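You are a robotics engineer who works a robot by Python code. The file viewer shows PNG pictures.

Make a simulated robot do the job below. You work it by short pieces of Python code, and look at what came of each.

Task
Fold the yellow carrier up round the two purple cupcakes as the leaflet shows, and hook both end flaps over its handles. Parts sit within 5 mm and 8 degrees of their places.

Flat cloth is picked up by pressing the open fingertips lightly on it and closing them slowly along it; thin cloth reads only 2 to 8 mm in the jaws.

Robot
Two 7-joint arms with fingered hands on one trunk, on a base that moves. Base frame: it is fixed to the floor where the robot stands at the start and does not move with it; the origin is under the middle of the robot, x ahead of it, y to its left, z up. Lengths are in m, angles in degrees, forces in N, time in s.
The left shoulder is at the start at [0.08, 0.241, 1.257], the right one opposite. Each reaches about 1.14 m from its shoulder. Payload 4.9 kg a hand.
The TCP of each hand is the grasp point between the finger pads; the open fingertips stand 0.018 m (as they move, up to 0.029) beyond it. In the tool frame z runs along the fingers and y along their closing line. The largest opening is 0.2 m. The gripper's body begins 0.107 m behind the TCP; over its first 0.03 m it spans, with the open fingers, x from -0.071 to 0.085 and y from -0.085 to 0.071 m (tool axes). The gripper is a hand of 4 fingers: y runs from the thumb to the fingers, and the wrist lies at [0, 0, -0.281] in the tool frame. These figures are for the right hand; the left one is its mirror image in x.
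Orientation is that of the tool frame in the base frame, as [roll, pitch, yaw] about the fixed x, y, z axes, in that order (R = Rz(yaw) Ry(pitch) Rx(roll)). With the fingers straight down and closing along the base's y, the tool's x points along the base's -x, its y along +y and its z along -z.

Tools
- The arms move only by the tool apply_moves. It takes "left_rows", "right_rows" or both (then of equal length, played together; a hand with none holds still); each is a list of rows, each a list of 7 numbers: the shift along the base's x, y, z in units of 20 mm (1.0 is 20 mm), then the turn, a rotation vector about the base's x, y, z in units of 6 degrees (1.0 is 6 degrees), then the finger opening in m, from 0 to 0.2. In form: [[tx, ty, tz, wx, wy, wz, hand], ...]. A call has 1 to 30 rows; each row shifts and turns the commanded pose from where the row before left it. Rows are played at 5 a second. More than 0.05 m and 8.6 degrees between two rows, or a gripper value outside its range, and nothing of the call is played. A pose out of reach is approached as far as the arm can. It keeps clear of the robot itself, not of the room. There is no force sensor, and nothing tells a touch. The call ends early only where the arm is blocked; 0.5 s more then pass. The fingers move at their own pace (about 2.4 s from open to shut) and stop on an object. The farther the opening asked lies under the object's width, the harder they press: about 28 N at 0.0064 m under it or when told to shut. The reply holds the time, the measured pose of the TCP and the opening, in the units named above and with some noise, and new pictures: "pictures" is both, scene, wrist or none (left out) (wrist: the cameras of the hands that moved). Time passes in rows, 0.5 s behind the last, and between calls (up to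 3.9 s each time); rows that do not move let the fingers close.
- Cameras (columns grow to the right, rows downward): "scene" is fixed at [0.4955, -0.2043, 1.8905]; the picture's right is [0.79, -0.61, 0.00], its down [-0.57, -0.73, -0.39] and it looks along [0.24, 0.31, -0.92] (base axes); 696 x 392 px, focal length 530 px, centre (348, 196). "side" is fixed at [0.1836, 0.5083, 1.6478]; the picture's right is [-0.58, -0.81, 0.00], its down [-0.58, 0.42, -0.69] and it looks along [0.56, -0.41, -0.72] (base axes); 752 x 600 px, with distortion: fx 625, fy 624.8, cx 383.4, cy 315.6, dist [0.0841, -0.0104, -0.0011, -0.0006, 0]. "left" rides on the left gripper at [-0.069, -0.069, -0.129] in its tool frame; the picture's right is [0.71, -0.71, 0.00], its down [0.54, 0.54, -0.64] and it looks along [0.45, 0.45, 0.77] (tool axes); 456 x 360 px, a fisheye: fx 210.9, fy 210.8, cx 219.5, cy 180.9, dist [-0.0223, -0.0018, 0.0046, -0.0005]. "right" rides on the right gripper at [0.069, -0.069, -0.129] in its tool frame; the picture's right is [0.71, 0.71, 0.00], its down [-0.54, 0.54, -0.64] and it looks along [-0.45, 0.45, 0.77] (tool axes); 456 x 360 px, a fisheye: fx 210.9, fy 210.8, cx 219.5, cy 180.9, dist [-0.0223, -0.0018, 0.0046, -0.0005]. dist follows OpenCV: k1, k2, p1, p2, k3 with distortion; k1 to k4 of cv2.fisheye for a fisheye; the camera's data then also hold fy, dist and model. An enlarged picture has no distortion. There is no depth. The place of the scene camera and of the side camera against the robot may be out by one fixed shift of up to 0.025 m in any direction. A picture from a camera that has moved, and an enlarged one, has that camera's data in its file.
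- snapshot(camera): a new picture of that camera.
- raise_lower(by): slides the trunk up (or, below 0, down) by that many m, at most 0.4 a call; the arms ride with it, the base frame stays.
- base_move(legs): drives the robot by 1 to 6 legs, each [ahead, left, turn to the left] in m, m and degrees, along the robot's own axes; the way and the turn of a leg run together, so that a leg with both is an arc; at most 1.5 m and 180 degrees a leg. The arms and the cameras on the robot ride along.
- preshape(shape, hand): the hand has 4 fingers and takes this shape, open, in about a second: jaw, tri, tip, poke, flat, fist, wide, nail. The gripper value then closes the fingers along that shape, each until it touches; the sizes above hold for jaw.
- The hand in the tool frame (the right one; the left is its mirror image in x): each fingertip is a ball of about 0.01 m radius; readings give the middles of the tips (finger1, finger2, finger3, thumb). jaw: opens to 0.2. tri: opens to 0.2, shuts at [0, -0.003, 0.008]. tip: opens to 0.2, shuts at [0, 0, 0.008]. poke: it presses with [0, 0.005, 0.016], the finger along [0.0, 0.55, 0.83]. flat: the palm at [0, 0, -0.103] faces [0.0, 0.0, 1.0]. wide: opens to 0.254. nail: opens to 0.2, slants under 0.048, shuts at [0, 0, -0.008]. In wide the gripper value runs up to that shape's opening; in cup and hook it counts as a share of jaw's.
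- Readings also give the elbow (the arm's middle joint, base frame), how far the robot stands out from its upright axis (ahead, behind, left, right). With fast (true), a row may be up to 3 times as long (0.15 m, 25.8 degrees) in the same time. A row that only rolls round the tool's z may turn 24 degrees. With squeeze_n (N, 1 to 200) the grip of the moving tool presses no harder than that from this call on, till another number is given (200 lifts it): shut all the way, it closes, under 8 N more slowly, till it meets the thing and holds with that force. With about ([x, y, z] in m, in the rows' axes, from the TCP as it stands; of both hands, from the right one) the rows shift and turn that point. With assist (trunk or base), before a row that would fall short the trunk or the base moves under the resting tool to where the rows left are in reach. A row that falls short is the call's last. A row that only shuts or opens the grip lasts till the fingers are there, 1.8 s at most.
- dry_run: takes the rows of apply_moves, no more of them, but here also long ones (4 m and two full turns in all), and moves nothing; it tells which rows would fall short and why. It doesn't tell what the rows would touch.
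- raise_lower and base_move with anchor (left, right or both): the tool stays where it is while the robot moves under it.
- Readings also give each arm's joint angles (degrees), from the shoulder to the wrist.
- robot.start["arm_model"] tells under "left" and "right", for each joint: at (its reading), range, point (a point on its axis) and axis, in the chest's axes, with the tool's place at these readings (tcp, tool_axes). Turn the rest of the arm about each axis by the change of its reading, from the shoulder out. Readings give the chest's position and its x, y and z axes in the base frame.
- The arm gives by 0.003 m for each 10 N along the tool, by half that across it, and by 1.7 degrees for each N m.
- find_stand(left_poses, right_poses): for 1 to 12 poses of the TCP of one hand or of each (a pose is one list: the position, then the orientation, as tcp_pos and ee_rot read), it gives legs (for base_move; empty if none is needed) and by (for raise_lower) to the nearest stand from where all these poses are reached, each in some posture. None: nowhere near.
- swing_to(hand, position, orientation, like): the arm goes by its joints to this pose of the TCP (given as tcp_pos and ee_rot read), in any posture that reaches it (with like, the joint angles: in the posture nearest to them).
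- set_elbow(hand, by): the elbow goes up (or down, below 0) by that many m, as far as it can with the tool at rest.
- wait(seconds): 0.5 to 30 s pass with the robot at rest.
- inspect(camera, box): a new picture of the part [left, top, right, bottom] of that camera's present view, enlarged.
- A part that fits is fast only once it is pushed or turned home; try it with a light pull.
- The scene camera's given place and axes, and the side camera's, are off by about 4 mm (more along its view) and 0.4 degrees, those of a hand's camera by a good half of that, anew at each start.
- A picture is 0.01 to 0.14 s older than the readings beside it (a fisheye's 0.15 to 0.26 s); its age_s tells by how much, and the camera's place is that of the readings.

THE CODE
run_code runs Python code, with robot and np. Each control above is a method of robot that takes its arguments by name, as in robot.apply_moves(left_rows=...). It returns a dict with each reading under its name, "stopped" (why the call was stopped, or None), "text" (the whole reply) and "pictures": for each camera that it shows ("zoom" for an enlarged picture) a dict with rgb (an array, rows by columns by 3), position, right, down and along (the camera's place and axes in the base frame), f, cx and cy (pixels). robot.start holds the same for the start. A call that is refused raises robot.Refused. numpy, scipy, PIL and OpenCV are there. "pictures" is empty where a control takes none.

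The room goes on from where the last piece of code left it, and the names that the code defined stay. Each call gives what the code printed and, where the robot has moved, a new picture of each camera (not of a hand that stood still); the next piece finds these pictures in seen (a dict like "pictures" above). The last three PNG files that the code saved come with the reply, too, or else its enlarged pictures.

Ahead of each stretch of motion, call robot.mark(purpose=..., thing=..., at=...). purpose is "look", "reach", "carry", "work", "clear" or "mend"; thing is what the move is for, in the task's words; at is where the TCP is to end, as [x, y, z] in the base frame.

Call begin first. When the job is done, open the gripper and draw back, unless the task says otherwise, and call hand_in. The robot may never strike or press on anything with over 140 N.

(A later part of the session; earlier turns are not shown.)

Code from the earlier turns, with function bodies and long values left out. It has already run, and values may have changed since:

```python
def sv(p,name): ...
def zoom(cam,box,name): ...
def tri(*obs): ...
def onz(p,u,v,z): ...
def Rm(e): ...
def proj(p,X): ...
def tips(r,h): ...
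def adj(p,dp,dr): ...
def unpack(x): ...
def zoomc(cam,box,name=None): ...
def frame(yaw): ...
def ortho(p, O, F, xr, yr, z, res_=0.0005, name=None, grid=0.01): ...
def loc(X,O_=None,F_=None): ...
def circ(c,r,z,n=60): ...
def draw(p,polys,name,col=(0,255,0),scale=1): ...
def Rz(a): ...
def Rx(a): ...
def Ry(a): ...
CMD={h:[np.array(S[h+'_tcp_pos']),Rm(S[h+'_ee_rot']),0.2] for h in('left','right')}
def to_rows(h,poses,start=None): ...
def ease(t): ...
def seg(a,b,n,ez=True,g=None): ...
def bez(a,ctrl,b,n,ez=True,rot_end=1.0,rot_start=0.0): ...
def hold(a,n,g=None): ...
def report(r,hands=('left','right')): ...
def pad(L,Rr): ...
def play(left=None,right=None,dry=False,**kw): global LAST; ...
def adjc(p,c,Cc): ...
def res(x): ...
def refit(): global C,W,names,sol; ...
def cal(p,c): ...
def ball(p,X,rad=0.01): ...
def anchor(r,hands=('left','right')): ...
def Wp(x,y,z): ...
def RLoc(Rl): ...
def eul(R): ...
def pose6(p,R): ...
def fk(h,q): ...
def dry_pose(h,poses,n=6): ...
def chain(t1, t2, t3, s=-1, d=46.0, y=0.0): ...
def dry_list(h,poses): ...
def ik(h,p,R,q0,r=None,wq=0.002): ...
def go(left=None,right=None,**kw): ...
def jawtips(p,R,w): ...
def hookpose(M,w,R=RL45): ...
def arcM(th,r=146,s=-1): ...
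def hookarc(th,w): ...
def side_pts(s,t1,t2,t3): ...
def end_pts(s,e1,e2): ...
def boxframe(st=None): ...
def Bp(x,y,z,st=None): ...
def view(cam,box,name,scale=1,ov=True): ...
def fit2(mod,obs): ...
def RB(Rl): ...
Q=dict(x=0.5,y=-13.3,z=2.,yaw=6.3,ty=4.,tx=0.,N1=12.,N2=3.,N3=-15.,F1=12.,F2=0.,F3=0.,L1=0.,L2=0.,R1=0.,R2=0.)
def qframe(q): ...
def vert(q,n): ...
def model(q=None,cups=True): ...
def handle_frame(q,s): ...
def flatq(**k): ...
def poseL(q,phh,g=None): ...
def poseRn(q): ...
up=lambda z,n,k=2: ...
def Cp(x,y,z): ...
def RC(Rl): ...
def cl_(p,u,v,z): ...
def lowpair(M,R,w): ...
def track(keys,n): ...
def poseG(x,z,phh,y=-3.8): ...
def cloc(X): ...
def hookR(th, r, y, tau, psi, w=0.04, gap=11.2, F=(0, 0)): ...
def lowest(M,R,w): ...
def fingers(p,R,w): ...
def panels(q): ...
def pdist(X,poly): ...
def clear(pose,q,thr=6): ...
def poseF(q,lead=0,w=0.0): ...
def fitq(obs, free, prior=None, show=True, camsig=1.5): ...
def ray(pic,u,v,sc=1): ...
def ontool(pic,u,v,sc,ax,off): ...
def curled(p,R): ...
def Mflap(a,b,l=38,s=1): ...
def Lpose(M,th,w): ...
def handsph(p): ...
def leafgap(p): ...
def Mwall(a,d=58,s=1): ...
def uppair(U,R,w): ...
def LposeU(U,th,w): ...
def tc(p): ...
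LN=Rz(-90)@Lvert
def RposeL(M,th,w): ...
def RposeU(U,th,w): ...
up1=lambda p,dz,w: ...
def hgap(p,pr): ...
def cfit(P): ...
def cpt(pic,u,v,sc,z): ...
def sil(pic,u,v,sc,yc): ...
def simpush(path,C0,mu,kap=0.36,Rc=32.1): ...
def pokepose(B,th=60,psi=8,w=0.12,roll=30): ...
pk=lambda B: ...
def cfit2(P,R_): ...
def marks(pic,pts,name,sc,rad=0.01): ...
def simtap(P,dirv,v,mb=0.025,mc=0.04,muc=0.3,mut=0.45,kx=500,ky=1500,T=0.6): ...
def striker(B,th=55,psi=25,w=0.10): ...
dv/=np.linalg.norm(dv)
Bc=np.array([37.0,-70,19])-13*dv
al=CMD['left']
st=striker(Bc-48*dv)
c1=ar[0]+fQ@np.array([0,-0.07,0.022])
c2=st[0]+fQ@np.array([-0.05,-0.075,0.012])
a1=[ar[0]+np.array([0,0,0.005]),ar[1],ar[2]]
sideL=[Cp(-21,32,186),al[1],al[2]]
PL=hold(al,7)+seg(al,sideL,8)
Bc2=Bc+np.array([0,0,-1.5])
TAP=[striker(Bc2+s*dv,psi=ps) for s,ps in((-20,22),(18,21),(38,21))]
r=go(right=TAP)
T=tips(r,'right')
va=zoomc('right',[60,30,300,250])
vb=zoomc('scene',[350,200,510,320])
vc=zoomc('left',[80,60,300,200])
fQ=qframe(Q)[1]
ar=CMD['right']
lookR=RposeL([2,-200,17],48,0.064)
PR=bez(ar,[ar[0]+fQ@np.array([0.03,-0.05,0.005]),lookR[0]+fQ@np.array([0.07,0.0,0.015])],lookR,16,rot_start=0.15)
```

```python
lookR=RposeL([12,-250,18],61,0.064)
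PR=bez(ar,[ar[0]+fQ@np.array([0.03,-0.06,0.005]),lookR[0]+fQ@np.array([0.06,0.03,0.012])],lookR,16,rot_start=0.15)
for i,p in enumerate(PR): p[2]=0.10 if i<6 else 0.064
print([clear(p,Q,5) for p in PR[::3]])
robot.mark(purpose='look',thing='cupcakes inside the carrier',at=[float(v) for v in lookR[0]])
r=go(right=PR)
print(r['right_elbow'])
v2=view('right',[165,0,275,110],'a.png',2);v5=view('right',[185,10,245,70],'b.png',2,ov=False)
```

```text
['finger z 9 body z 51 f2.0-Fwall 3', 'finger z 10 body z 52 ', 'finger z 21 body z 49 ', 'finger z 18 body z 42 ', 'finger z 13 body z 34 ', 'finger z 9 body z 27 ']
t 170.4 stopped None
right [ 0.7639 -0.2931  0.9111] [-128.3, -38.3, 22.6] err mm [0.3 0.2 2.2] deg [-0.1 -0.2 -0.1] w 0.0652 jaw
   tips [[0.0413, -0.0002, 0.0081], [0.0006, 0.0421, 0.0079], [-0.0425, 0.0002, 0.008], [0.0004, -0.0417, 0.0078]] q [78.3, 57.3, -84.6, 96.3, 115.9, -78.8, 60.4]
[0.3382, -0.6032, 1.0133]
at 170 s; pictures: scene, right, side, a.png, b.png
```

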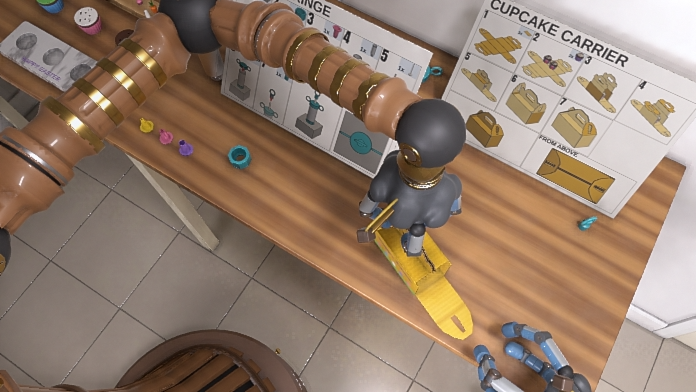

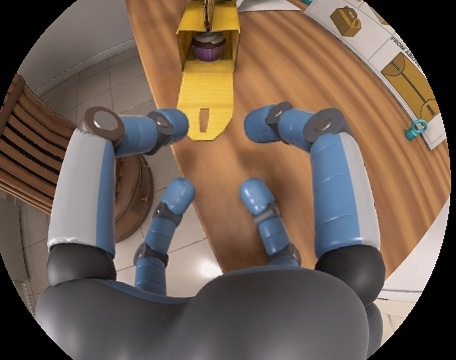

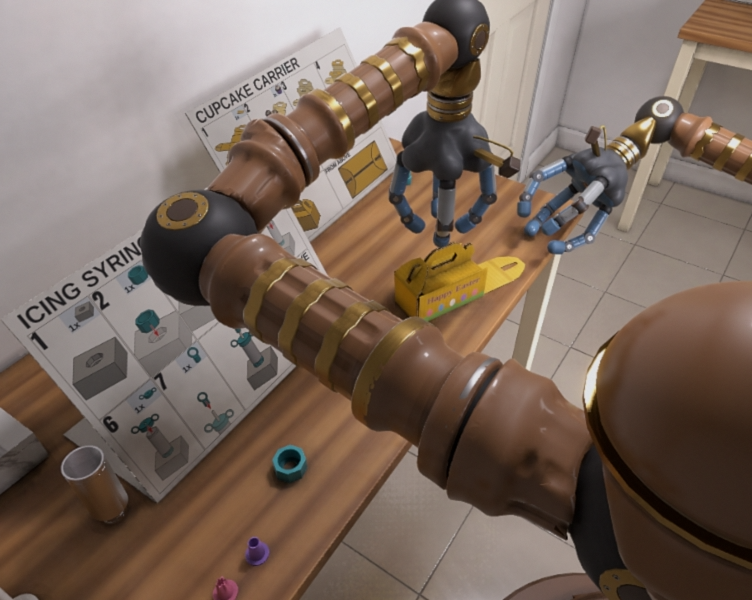

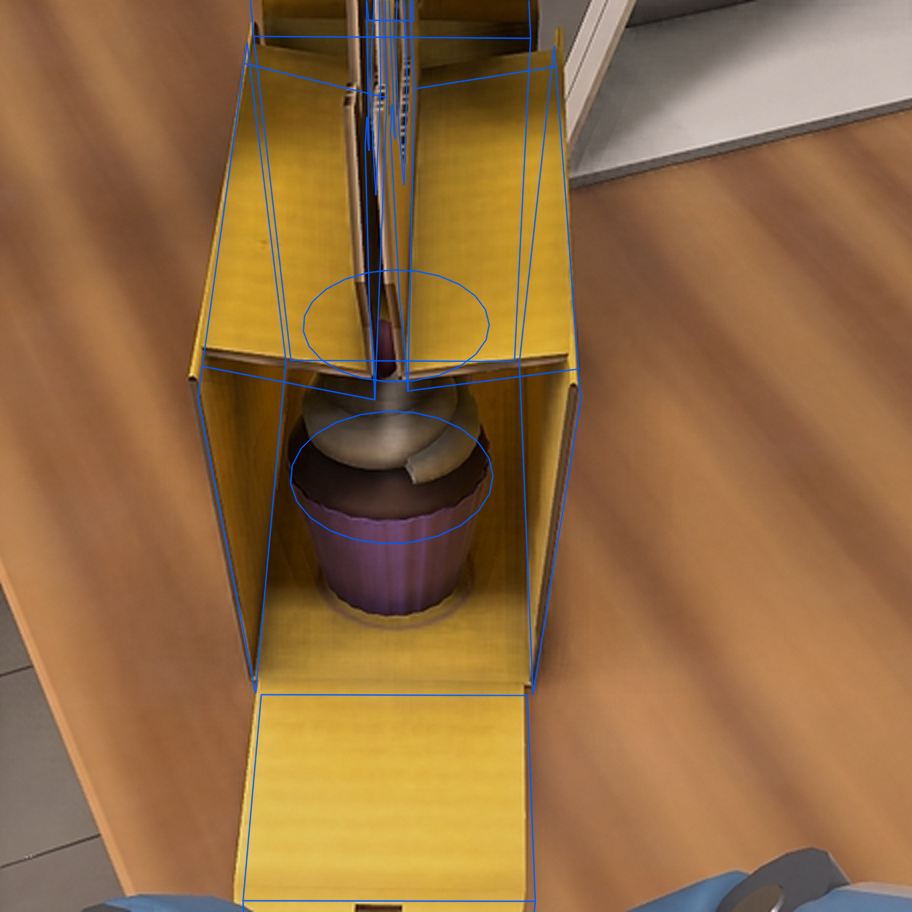

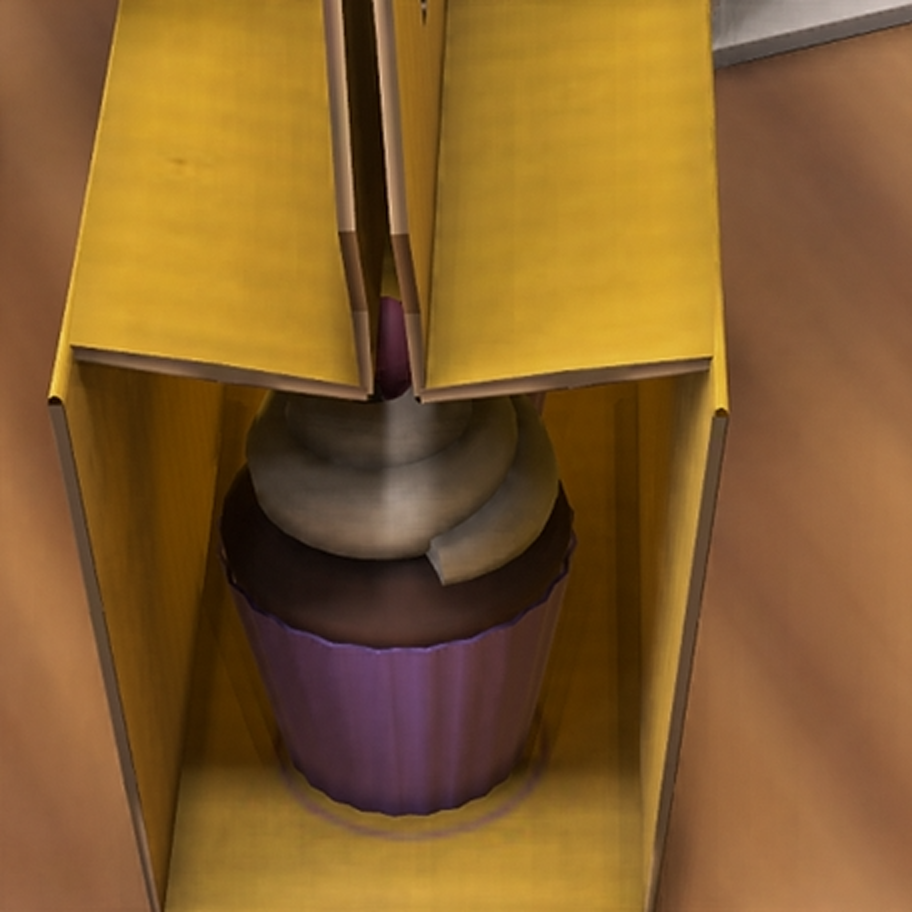

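```python
v6=view('right',[208,24,230,46],'c.png',2,ov=False)
v3=view('side',[385,230,535,330],'b.png',1.3)
sh=fitq([(v2,2,{'NA-':(253,682),'FA-':(532,686),'NB-':(192,378),'FB-':(575,384),'Nb-':(204,350),'Fb-':(568,356),'NC-':(374,377),'FC-':(402,379),'NB+':(251,22),'FB+':(560,28),'Ro-':(355,905),'Ro+':(402,905),'NE-':(349,105),'FE-':(379,109)})],['x','y','yaw','N1','N2','N3','F1','F2','F3'],camsig=0.01)
print('ring',cfit2([cpt(v5,u,v,2,0) for u,v in[(283,770),(305,803),(355,829),(420,837),(485,823),(530,790),(548,745)]],20.9))
print('base',cfit2([cpt(v5,u,v,2,0) for u,v in[(300,772),(330,800),(372,811),(415,815),(458,807),(497,786),(520,757)]],19.3))
print('rim',cfit2([cpt(v5,u,v,2,28) for u,v in[(221,560),(245,604),(305,634),(345,645),(395,650),(440,645),(487,633),(550,593),(575,545)]],25.8))
print('right',[sil(v5,u,v,2,-28) for u,v in[(566,585),(545,675),(523,755)]])
print('left',[sil(v5,u,v,2,34) for u,v in[(546,393),(538,420)]])
```

```text
{'x': -34.7, 'y': -23.1, 'z': 0, 'yaw': -12.6, 'ty': 0, 'tx': 0, 'N1': 89.7, 'N2': 95.1, 'N3': 96.9, 'F1': 86.6, 'F2': 98.6, 'F3': 91.3, 'L1': 87.5, 'L2': 47.8, 'R1': 0, 'R2': 0.0}
  shift [-0. -0. -0.] res {'NA-': [0.2, -1.4], 'FA-': [-0.9, -1.2], 'NB-': [0.6, 0.5], 'FB-': [-0.4, 0.7], 'Nb-': [-1.3, -0.2], 'Fb-': [1.2, 0.0], 'NC-': [-0.8, -2.1], 'FC-': [0.1, -2.0], 'NB+': [1.0, 3.7], 'FB+': [-0.6, 3.5], 'Ro-': [0.4, -0.2], 'Ro+': [0.3, -0.0], 'NE-': [0.0, 0.7], 'FE-': [0.0, 0.6]}
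ring (array([  0.3, -31.3]), np.float64(0.27))
base (array([ -1., -28.]), np.float64(0.36))
rim (array([ -1.1, -27.1]), np.float64(0.59))
right [(array([ 23.5, -28. ,  21.4]), np.float64(-0.8)), (array([ 20.7, -28. ,   8.6]), np.float64(-0.6)), (array([ 17.5, -28. ,  -3.9]), np.float64(-0.9))]
left [(array([20.3, 34. , 12.6]), np.float64(-2.0)), (array([19. , 34. ,  8.7]), np.float64(-2.3))]
at 170 s; pictures: c.png, b.png
```

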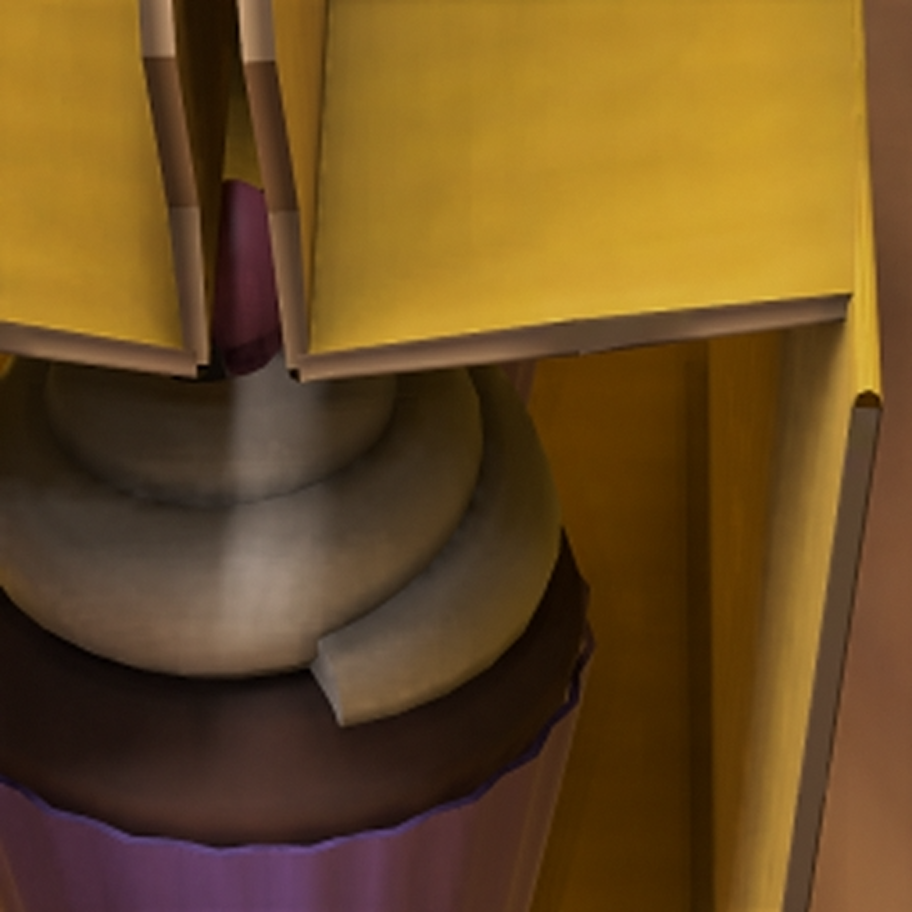

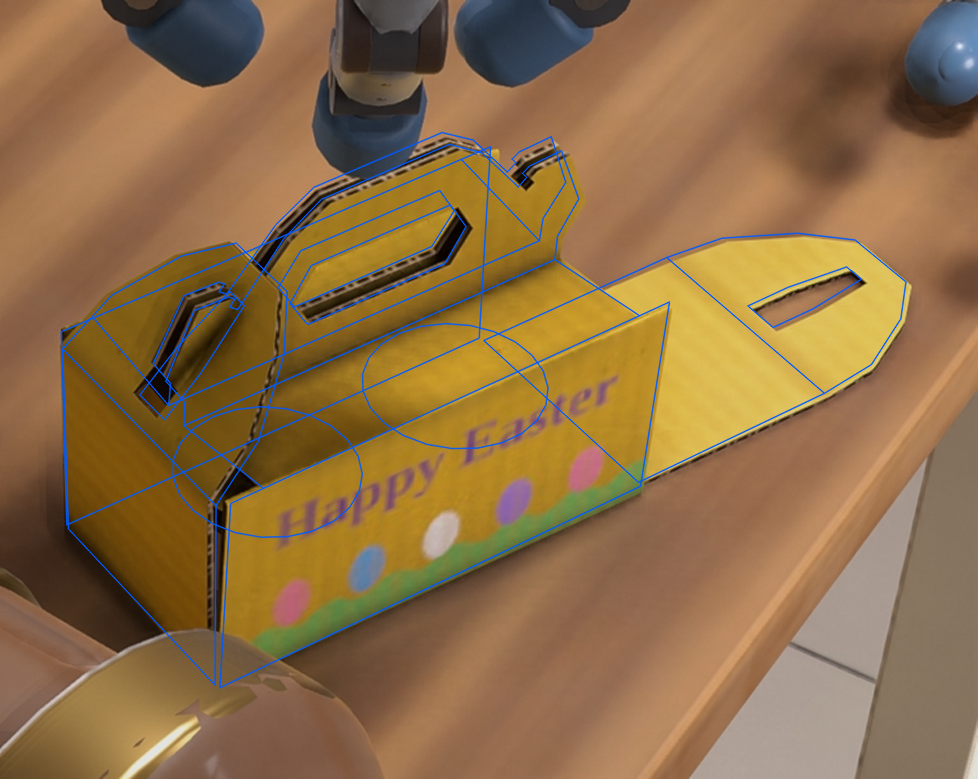

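```python
sh=fitq([(v2,2,{'NA-':(253,682),'FA-':(532,686),'NB-':(192,378),'FB-':(575,384),'Nb-':(204,350),'Fb-':(568,356),'NC-':(374,377),'FC-':(402,379),'NB+':(251,22),'FB+':(560,28),'Ro-':(355,905),'Ro+':(402,905),'NE-':(349,105),'FE-':(379,109)}),
(v3,1.3,{'NB-':(669,302),'NA-':(642,492),'NA+':(219,687),'NB+':(225,499),'FB+':(62,330),'NC-':(558,260),'RO+':(851,269),'RO-':(866,283),'Ro-':(776,324),'NE-':(568,154),'LT-':(281,291),'LT+':(229,243),'LB-':(210,496)})],['x','y','yaw','N1','N2','N3','F1','F2','F3','L1','L2'],camsig=2.5)
for s,k in((-1,'N'),(1,'F')):
    print(k,[np.round(v,1) for v in chain(Q[k+'1'],Q[k+'2'],Q[k+'3'],s)])
print('first push model',simtap((37,-66),(-1,0),0.122,ky=1),simtap((37,-66),(-1,0),0.122,ky=1,muc=0.25))
for v in(0.12,0.14,0.16): print(v,simtap((0,-70),(0,1),v,ky=3000)[0],simtap((0,-70),(0,1),v,ky=3000,muc=0.25)[0])
tp=lambda y:RposeL([-0.5,y,17.5],66,0.084)
for y in(-125,-82): p=tp(y);print([cloc(x).round(0) for x in jawtips(*p)],clear(p,Q,10),cloc(p[0]+p[1]@np.array([0.069,-0.069,-0.129])).round(0),'hands %.0f'%hgap(CMD['left'],p))
print('end hands %.0f'%hgap(CMD['left'],tp(-50)))
```

```text
{'x': -35.8, 'y': -28.0, 'z': 0, 'yaw': -12.4, 'ty': 0, 'tx': 0, 'N1': 90.4, 'N2': 97.0, 'N3': 100.2, 'F1': 86.9, 'F2': 100.3, 'F3': 93.6, 'L1': 86.7, 'L2': 47.6, 'R1': 0, 'R2': 0.0}
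  shift [-0.  -0.2 -3. ] res {'NA-': [-0.6, -0.3], 'FA-': [-0.2, -0.4], 'NB-': [0.4, -0.1], 'FB-': [0.2, -0.1], 'Nb-': [-1.5, -0.9], 'Fb-': [1.7, -1.0], 'NC-': [-0.1, -0.4], 'FC-': [-0.1, -0.9], 'NB+': [0.3, 0.5], 'FB+': [-0.8, 0.1], 'Ro-': [0.5, 1.7], 'Ro+': [0.6, 1.9], 'NE-': [-0.1, 1.4], 'FE-': [0.0, 0.5]}
  shift [0.  0.2 0.6] res {'NB-': [0.0, 0.4], 'NA-': [-0.3, -1.1], 'NA+': [-0.8, -0.5], 'NB+': [0.2, 0.3], 'FB+': [0.2, -0.1], 'NC-': [-0.6, -1.1], 'RO+': [0.3, 0.6], 'RO-': [0.1, 0.1], 'Ro-': [0.3, 2.0], 'NE-': [0.1, -0.4], 'LT-': [-0.1, -0.2], 'LT+': [0.4, -0.4], 'LB-': [-0.2, 2.1]}
N [array([-36. ,   0. ,  -0.8]), array([-35.6,   0. ,  65.7]), array([-0.9,  0. , 61.2]), array([ -3.1,   0. , 107.1]), np.float64(87.2)]
F [array([36. ,  0. , -0.8]), array([39.6,  0. , 65.6]), array([ 4.8,  0. , 61.2]), array([  1.9,   0. , 107.1]), np.float64(93.6)]
first push model ([[0.7, -0.1], [-0.0, -0.0]], [-13.0, 3.0], np.float64(-11.6)) ([[1.0, -0.2], [-0.0, -0.0]], [-13.0, 3.0], np.float64(-11.6))
0.12 [[0.0, -2.2], [0.0, -2.2]] [[0.0, -2.7], [0.0, -2.7]]
0.14 [[0.0, -3.1], [0.0, -3.1]] [[0.0, -3.7], [0.0, -3.7]]
0.16 [[0.0, -4.1], [0.1, -4.1]] [[0.0, -4.9], [0.1, -4.9]]
[array([ 36., -95.,  85.]), array([  36., -125.,   17.]), array([ -37., -125.,   17.]), array([-37., -95.,  85.])] finger z 8 body z 22 f1.0-Rend 8, f1.2-Rflap 9, f2.0-Rend 8, f2.2-Rflap 9 [  -0. -196.  196.] hands 105
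[array([ 36., -52.,  85.]), array([ 36., -82.,  17.]), array([-37., -82.,  17.]), array([-37., -52.,  85.])] finger z 8 body z 22 f0.0-Fwall 9, f0.0-Froof 9, f1.0-Fwall 1, f1.0-Rend 8, f2.0-Nwall 1, f2.0-Rend 8, f3.0-Nwall 8, f3.0-Nroof 8 [  -0. -153.  196.] hands 78
end hands 60
at 170 s; pictures: none, as the robot has not moved
```

```python
st=tp(-127)
PR=seg(CMD['right'],st,9)
for i,p in enumerate(PR): p[2]=0.074 if i<1 else 0.084
robot.mark(purpose='mend',thing='cupcakes, to slide back onto their rings',at=[float(v) for v in st[0]])
r=go(right=PR)
T=tips(r,'right');print([cloc(t).round(1) for t in T],r['right_elbow'])
va=zoomc('right',[130,40,310,220]);marks(va,T,'a.png',2)
v8=view('right',[195,75,245,130],'b.png',2,ov=False);v5=view('right',[175,90,265,180],'c.png',2,ov=False)
```

```text
t 172.5 stopped None
right [ 0.7579 -0.1678  0.9162] [-122.4, -40.5, 18.3] err mm [0.8 2.  0.8] deg [-0.1 -0.3  0.2] w 0.0829 jaw
   tips [[0.0505, 0.0005, 0.0085], [0.0005, 0.0523, 0.0093], [-0.0524, 0.0001, 0.0079], [-0.001, -0.0513, 0.0081]] q [75.1, 52.3, -88.1, 105.2, 112.0, -68.1, 68.0]
[array([ 36. , -95. ,  84.1]), array([  37.7, -123.6,   18.1]), array([ -36.7, -125.3,   17.8]), array([-37.1, -95.5,  84.1])] [0.3526, -0.5725, 0.9793]
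at 173 s; pictures: scene, right, side, a.png, b.png, c.png
```

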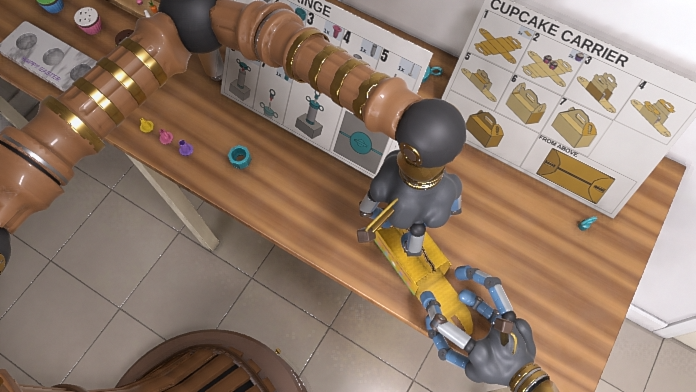

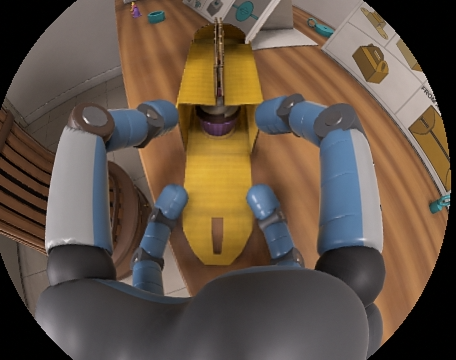

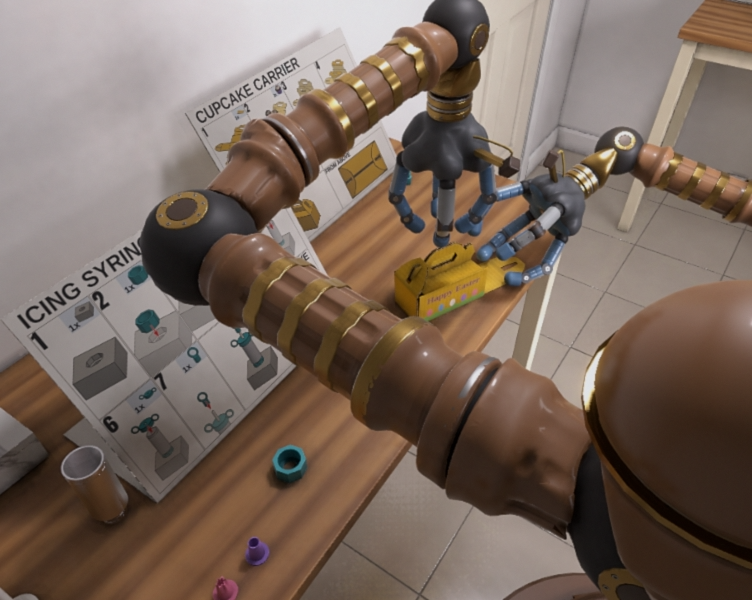

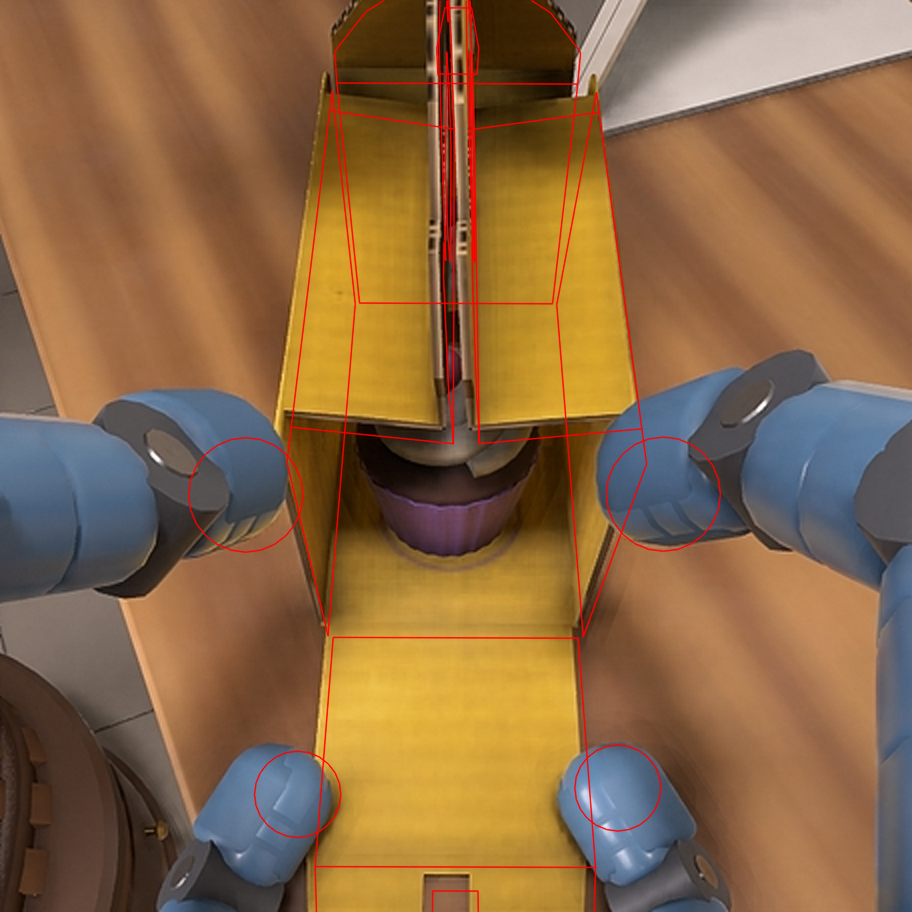

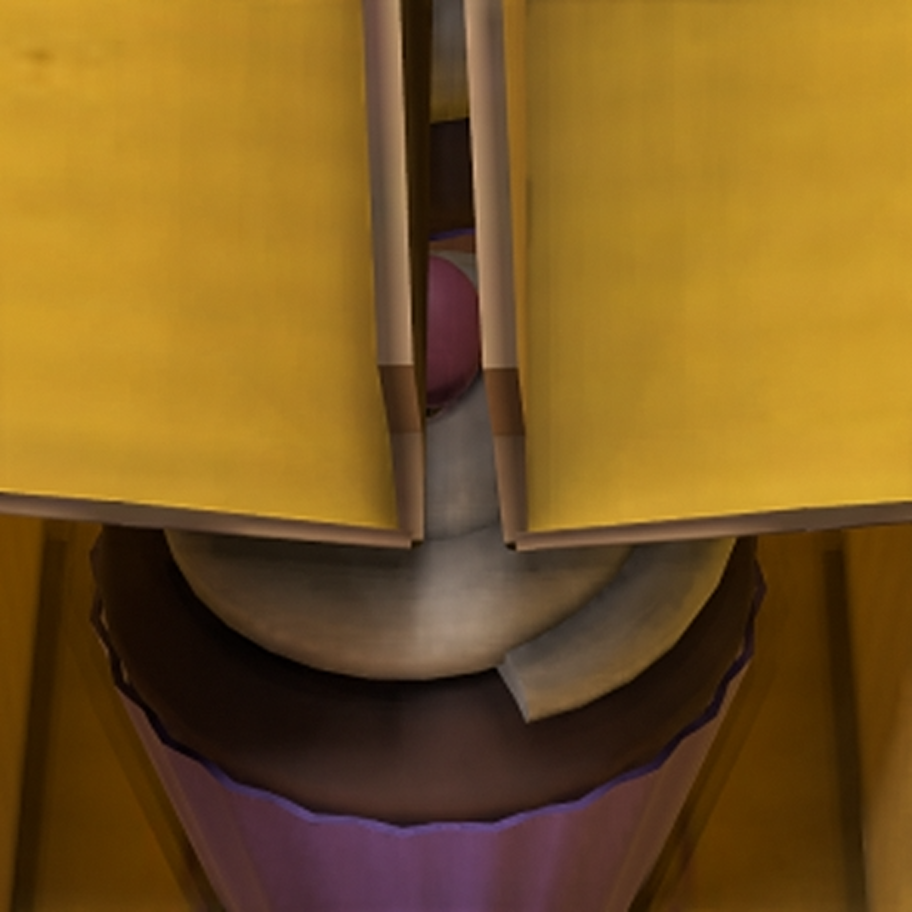

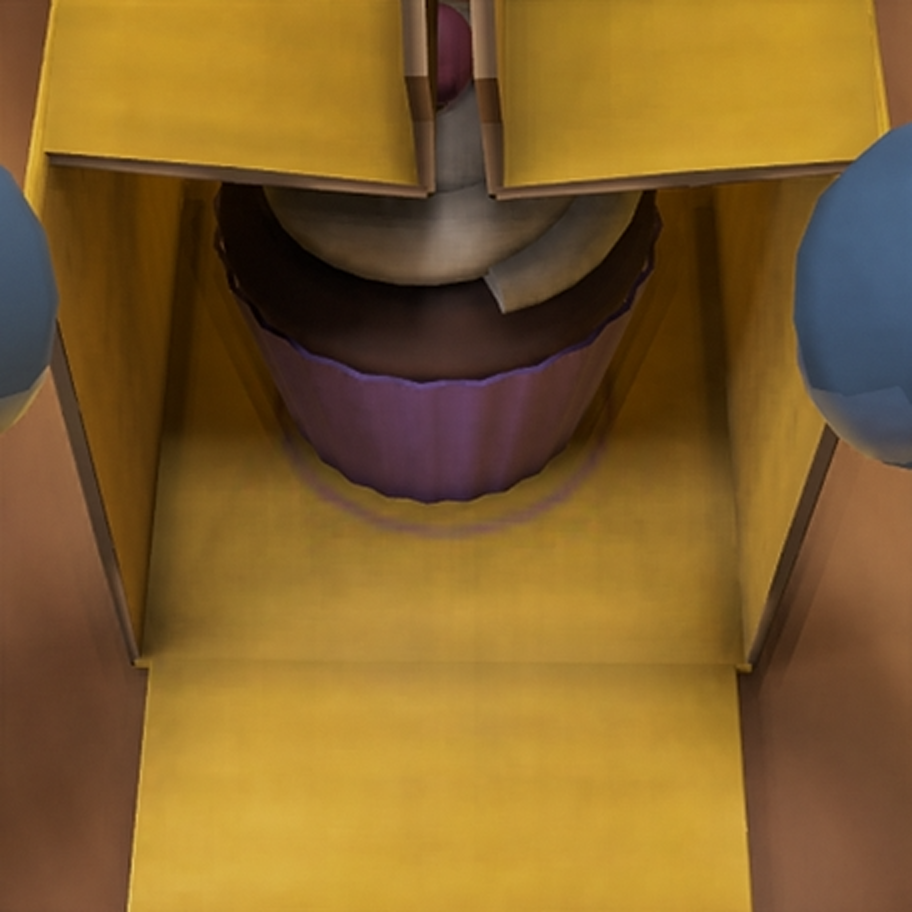

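```python
def cptd(pic,u,v,sc,z,d): 
    p=dict(pic);p['position']=np.array(pic['position'])+np.array(d)/1000;return cpt(p,u,v,sc,z)
for dz in(0,-2,-3.5):
    d=[0,0,dz]
    c1_,c2_=cptd(v5,134,663,2,-0.8,d),cptd(v5,751,669,2,-0.8,d)
    ring=cfit2([cptd(v5,u,v,2,0,d) for u,v in[(290,450),(315,487),(370,520),(445,535),(520,524),(572,490),(600,445)]],20.9)[0]
    base=cfit2([cptd(v5,u,v,2,0,d) for u,v in[(318,458),(350,481),(390,496),(432,502),(475,498),(517,481),(548,460)]],19.3)[0]
    rim=cfit2([cptd(v8,u,v,2,28,d) for u,v in[(95,620),(120,688),(163,745),(228,785),(315,818),(412,830),(500,826),(577,802),(645,773),(745,660),(765,595)]],25.8)[0]
    print(dz,'width %.1f'%(c2_[0]-c1_[0]),'hinge',((c1_+c2_)/2).round(1),'ring',ring,'base',base,'rim',rim,'R front rim',cptd(v8,450,828,2,28,d).round(1),'L front rim',cptd(v8,450,234,2,28,d).round(1),'L icing',cptd(v8,450,120,2,33,d).round(1))
```

```text
0 width 73.2 hinge [ -1.6 -66.5  -0.8] ring [ -1.4 -27.2] base [ -2.8 -23.5] rim [ -2.5 -23.2] R front rim [ -0.6 -48.7  28. ] L front rim [-0.7 13.8 28. ] L icing [-0.7 21.  33. ]
-2 width 72.4 hinge [ -1.6 -67.8  -0.8] ring [ -1.4 -28.6] base [ -2.8 -25.1] rim [ -2.5 -24.9] R front rim [ -0.6 -50.5  28. ] L front rim [-0.7 11.3 28. ] L icing [-0.7 18.3 33. ]
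-3.5 width 71.8 hinge [ -1.6 -68.8  -0.8] ring [ -1.4 -29.7] base [ -2.7 -26.2] rim [ -2.5 -26.2] R front rim [ -0.6 -51.8  28. ] L front rim [-0.7  9.4 28. ] L icing [-0.7 16.3 33. ]
at 173 s; pictures: none, as the robot has not moved
```

```python
TAP=[RposeL([0,y,18],66,0.084) for y in(-108,-84,-60,-51)]
robot.mark(purpose='mend',thing='carrier, pushed so that the cupcakes slide back onto their rings',at=[float(v) for v in TAP[-1][0]])
r=go(right=TAP)
Qb=dict(Q);o_=loc(Cp(0,31,0));Q.update(x=o_[0],y=o_[1])
T=tips(r,'right');va=zoomc('right',[130,40,310,220]);marks(va,T,'a.png',2)
v8=view('right',[192,100,248,160],'b.png',2,ov=False);v5=view('right',[178,120,262,204],'c.png',2,ov=False)
```

```text
t 173.7 stopped None
right [ 0.7622 -0.0939  0.9177] [-122.4, -40.2, 18.4] err mm [-0.9  0.1  1.8] deg [-0.2 -0.   0.3] w 0.083 jaw
   tips [[0.0505, 0.0005, 0.0085], [0.0005, 0.0523, 0.0093], [-0.0524, 0.0001, 0.0079], [-0.001, -0.0513, 0.0081]] q [68.9, 51.4, -88.9, 107.7, 107.2, -61.9, 74.2]
at 174 s; pictures: scene, right, side, a.png, b.png, c.png
```

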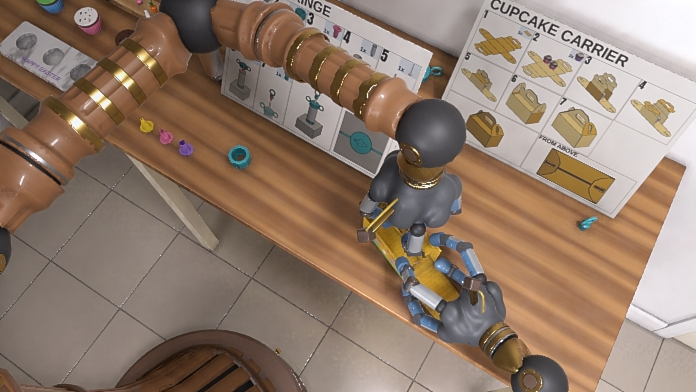

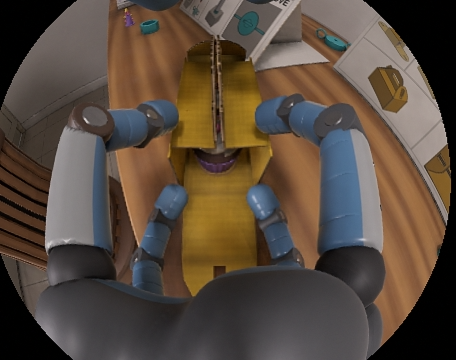

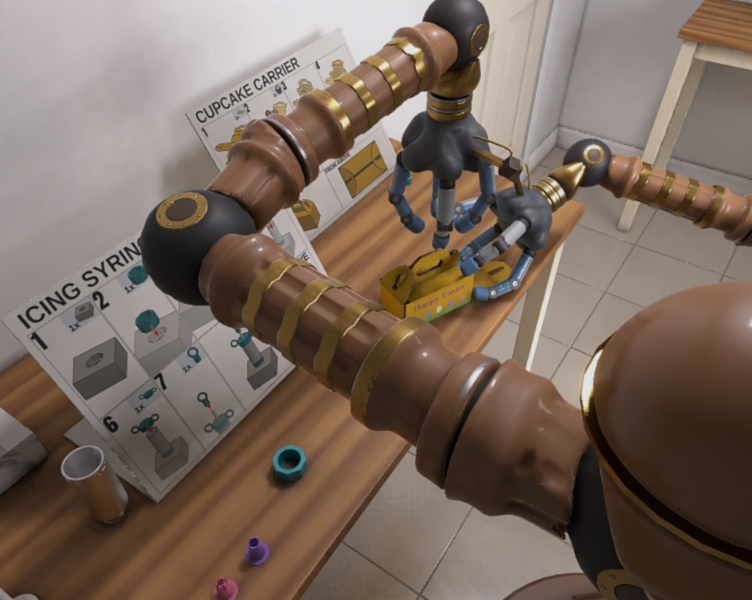

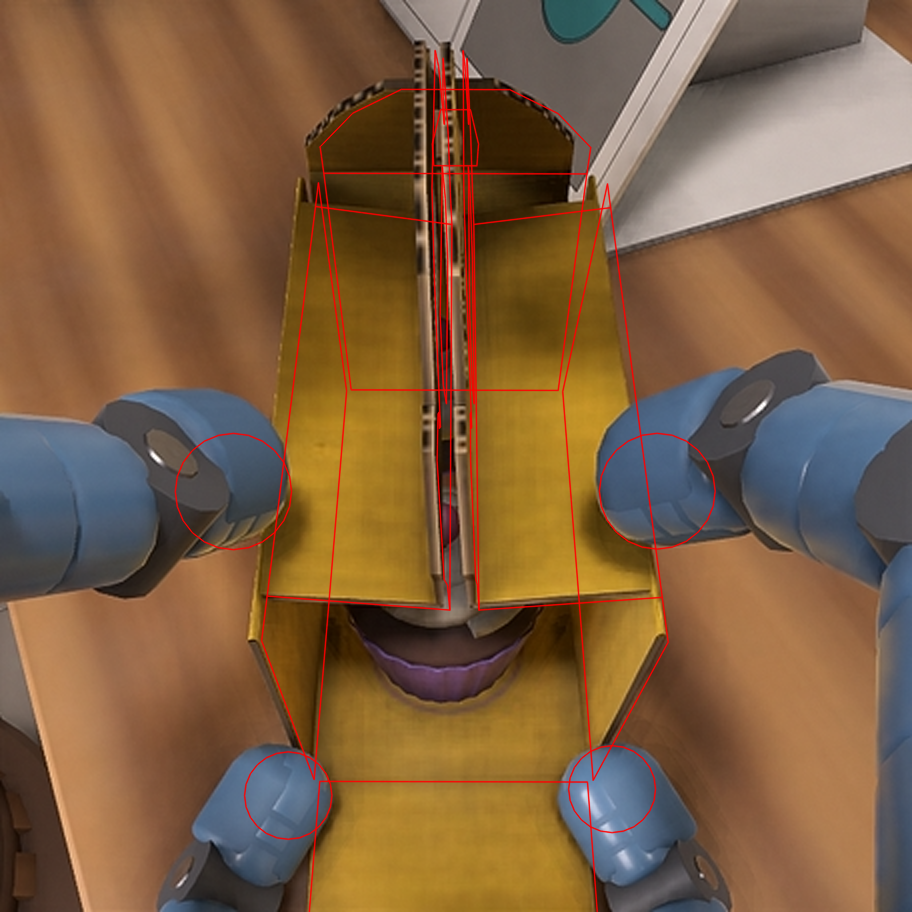

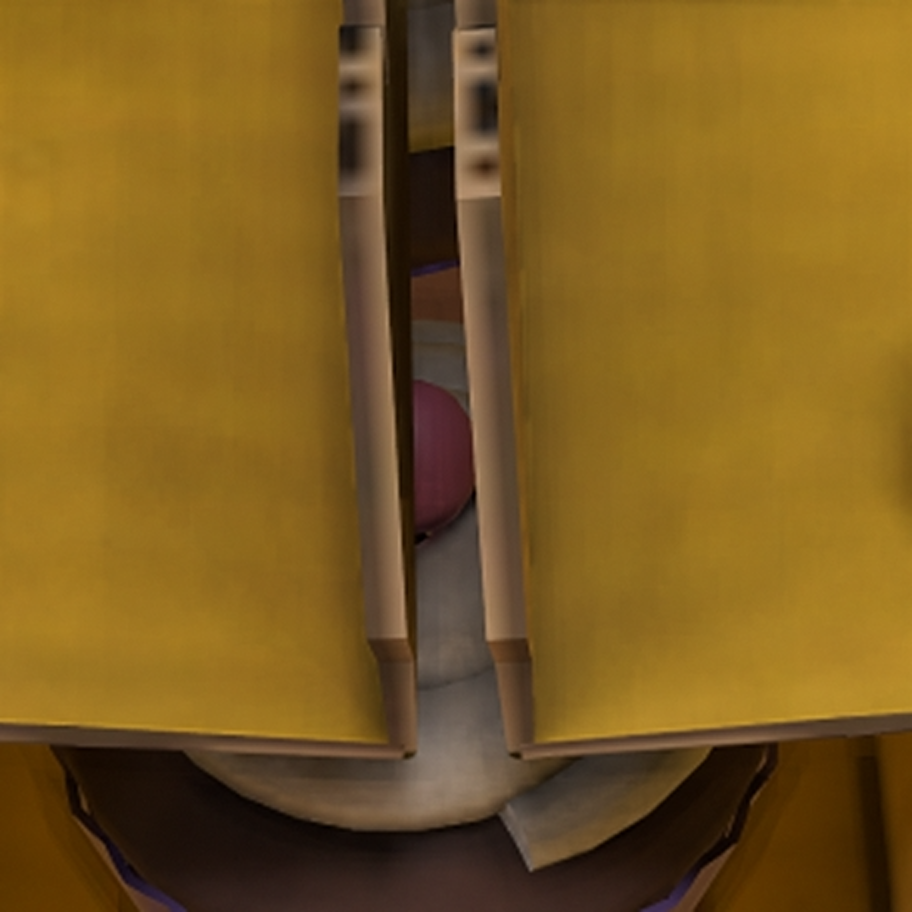

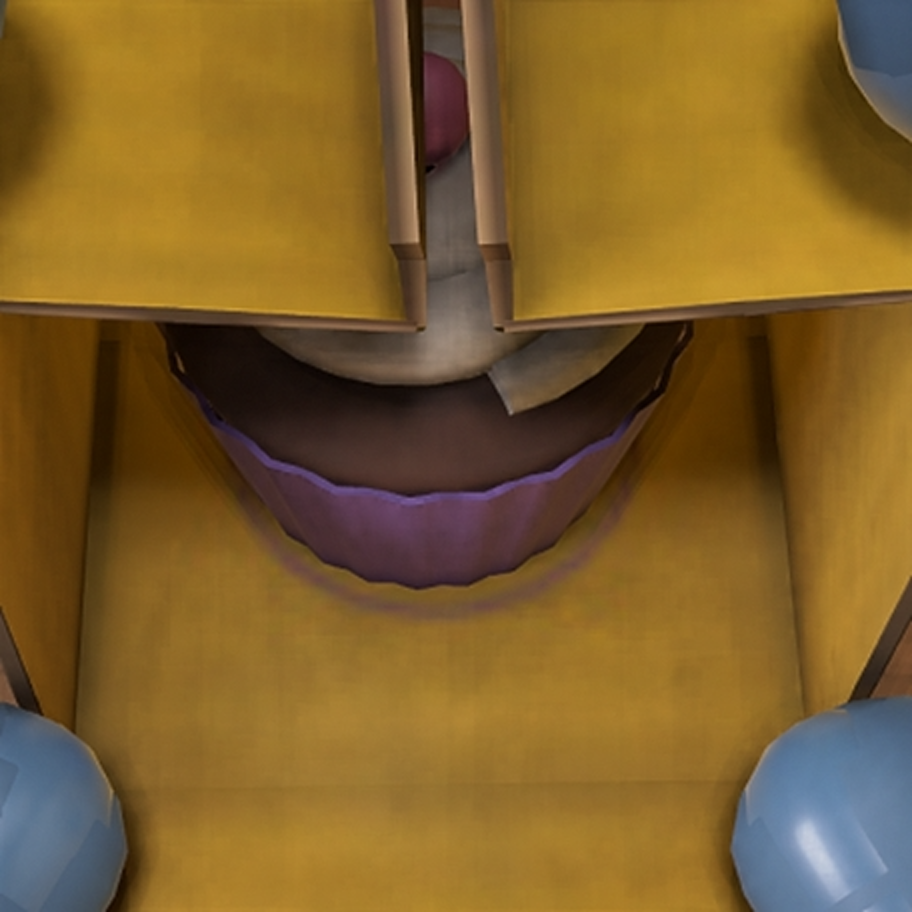

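```python
for dz in(-2,-3.5):
    d=[0,0,dz]
    ring=cfit2([cptd(v5,u,v,2,0,d) for u,v in[(262,528),(300,573),(365,603),(440,613),(515,600),(580,562),(622,505)]],20.9)[0]
    base=cfit2([cptd(v5,u,v,2,0,d) for u,v in[(285,533),(325,562),(368,581),(418,588),(467,585),(515,571),(555,547)]],19.3)[0]
    rim=cfit2([cptd(v5,u,v,2,28,d) for u,v in[(177,385),(212,425),(267,464),(333,490),(410,502),(485,497),(555,477),(617,440),(662,395)]],25.8)[0]
    print(dz,'ring',ring,'base',base,'rim',rim,'R front rim',cptd(v5,445,499,2,28,d).round(1),'L front rim',cptd(v8,435,269,2,28,d).round(1),'L icing',cptd(v8,432,150,2,33,d).round(1))
v3=view('side',[370,230,520,335],'b.png',1.3);v1=view('left',[110,70,320,210],'a.png',2)
```

```text
-2 ring [ -1.7 -31.1] base [ -2.3 -30. ] rim [ -2.5 -29.9] R front rim [ -0.5 -55.3  28. ] L front rim [-1.2  4.8 28. ] L icing [-1.4 11.4 33. ]
-3.5 ring [ -1.7 -31.9] base [ -2.3 -30.8] rim [ -2.5 -30.8] R front rim [ -0.5 -56.2  28. ] L front rim [-1.2  3.4 28. ] L icing [-1.4  9.8 33. ]
at 174 s; pictures: b.png, a.png
```

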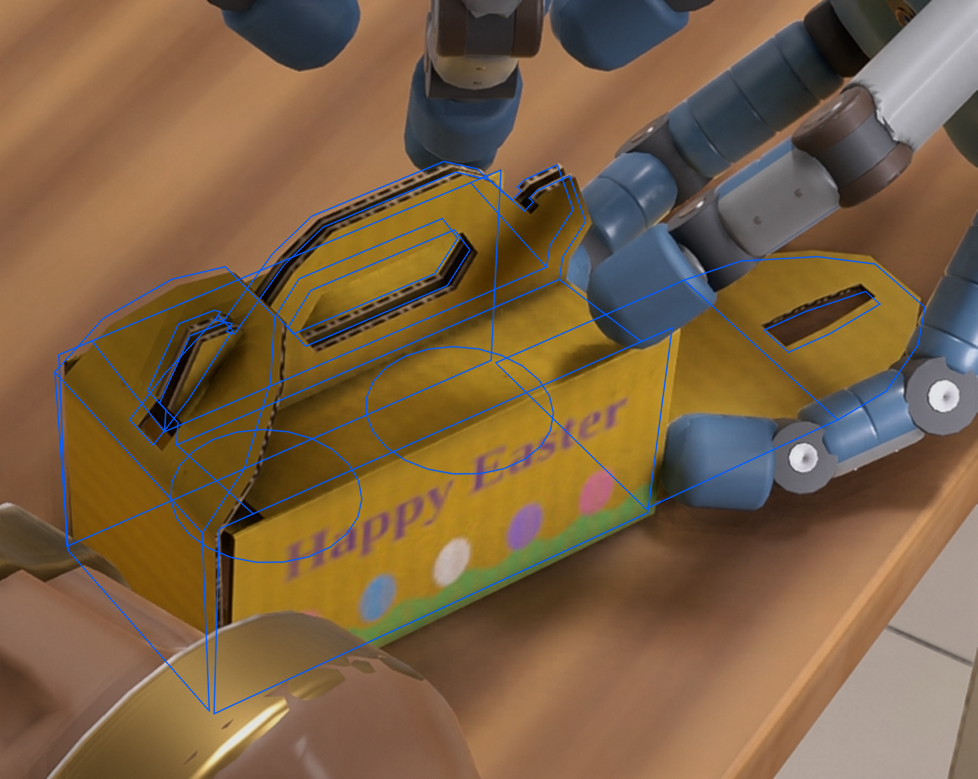

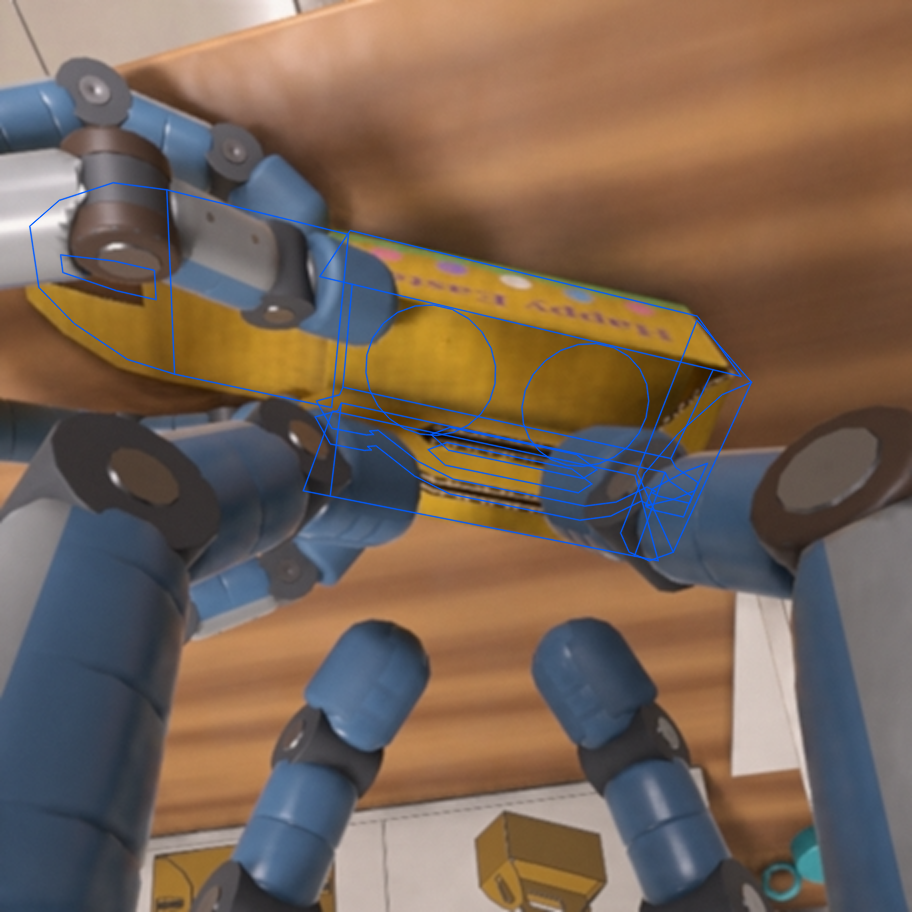

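```python
sh=fitq([(va,2,{'NB-':(251,641),'FB-':(663,637),'Nb-':(262,597),'Fb-':(651,592),'NC-':(441,608),'FC-':(473,607),'NB+':(300,179),'FB+':(591,177),'NE-':(430,452),'FE-':(462,452)}),
(v3,1.3,{'NA-':(651,514),'NB+':(231,534),'FB+':(64,361),'NC-':(568,283),'RO+':(864,285),'RO-':(876,298),'Ro-':(792,348),'NE-':(574,176),'LT-':(280,321),'LT+':(231,272),'LB-':(218,532)}),
(v1,2,{'NA-':(331,232),'NA+':(686,307),'NB+':(727,370),'Ro+':(143,304),'LB-':(730,376)})],['x','y','yaw','N1','N2','N3','F1','F2','F3','L1','L2'],camsig=2.5)
for s,k in((-1,'N'),(1,'F')):
    print(k,[np.round(v,1) for v in chain(Q[k+'1'],Q[k+'2'],Q[k+'3'],s)])
fQ=qframe(Q)[1]
xb=(chain(Q['N1'],Q['N2'],Q['N3'],-1)[3][0]+chain(Q['F1'],Q['F2'],Q['F3'],1)[3][0])/2
pre=RposeL([0,-197,16],46,0.064);ar=CMD['right']
PR=bez(ar,[ar[0]+fQ@np.array([0,-0.05,0.008]),pre[0]+np.array([0,0,0.015])],pre,12,rot_start=0.2)
for i,p in enumerate(PR): p[2]=0.084 if i<5 else 0.064
al=CMD['left'];gL=[Cp(xb+0.5,0.5,116),RC(LN),0.04]
PL=hold(al,2)+bez(al,[Cp(xb+0.5,0.5,165)],gL,10,rot_end=0.7)
for p,pr in zip(PL,PR): print(cloc(p[0]).round(0),clear(p,Q,5)[22:],'|',cloc(pr[0]).round(0),clear(pr,Q,5),'hands %.0f'%hgap(p,pr))
```

```text
{'x': -30.9, 'y': 1.0, 'z': 0, 'yaw': -11.2, 'ty': 0, 'tx': 0, 'N1': 90.1, 'N2': 97.5, 'N3': 99.8, 'F1': 87.1, 'F2': 99.3, 'F3': 93.3, 'L1': 87.7, 'L2': 44.2, 'R1': 0, 'R2': 0.0}
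  shift [ 0.8 -1.2 -1.3] res {'NB-': [0.1, 0.1], 'FB-': [-0.2, -0.2], 'Nb-': [-1.1, -0.2], 'Fb-': [0.8, -0.2], 'NC-': [0.0, -0.0], 'FC-': [-0.4, -0.3], 'NB+': [0.3, 0.1], 'FB+': [0.3, -0.0], 'NE-': [-0.1, 0.8], 'FE-': [0.0, 0.3]}
  shift [ 0.6 -1.  -0.1] res {'NA-': [0.5, -0.7], 'NB+': [0.2, 0.2], 'FB+': [0.4, 0.3], 'NC-': [-1.2, -0.7], 'RO+': [-0.2, 0.6], 'RO-': [0.6, 0.4], 'Ro-': [-1.1, 0.3], 'NE-': [-0.3, -0.0], 'LT-': [0.5, -1.0], 'LT+': [0.1, -1.1], 'LB-': [-0.0, 1.2]}
  shift [-1.6  3.5 -0.7] res {'NA-': [1.0, -0.3], 'NA+': [-0.7, 1.3], 'NB+': [-0.2, -0.5], 'Ro+': [-0.3, 0.4], 'LB-': [1.4, -0.5]}
N [array([-36. ,   0. ,  -0.8]), array([-35.9,   0. ,  65.7]), array([-1.2,  0. , 61. ]), array([ -2.9,   0. , 107. ]), np.float64(87.8)]
F [array([36. ,  0. , -0.8]), array([39.3,  0. , 65.6]), array([ 4.5,  0. , 61.7]), array([  2. ,   0. , 107.6]), np.float64(93.2)]
[ -8.  -8. 186.] 5  | [ -0. -81.  56.] finger z 10 body z 24  hands 63
[ -8.  -8. 186.] 5  | [ -0. -91.  57.] finger z 11 body z 25  hands 68
[ -7.  -7. 183.] 2  | [  -0. -104.   58.] finger z 12 body z 28  hands 75
[ -6.  -5. 179.] 8  | [  -0. -118.   59.] finger z 13 body z 32  hands 81
[ -5.  -4. 173.] 2  | [  -0. -132.   58.] finger z 13 body z 37  hands 88
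[ -3.  -3. 166.] 5  | [  -0. -146.   58.] finger z 19 body z 42  hands 102
[ -2.  -2. 158.] 7  | [  -0. -158.   56.] finger z 18 body z 46  hands 110
[ -1.  -1. 149.] 8  | [  -0. -168.   54.] finger z 16 body z 50  hands 115
[ -1.  -0. 139.] 8  | [  -0. -175.   51.] finger z 14 body z 53  hands 118
[ -0.   0. 130.] 9  | [  -0. -180.   48.] finger z 11 body z 55  hands 119
[  0.   0. 122.] 1  | [  -0. -182.   45.] finger z 9 body z 57  hands 118
[  0.   1. 116.]   | [   0. -182.   43.] finger z 7 body z 58  hands 117
at 174 s; pictures: none, as the robot has not moved
```

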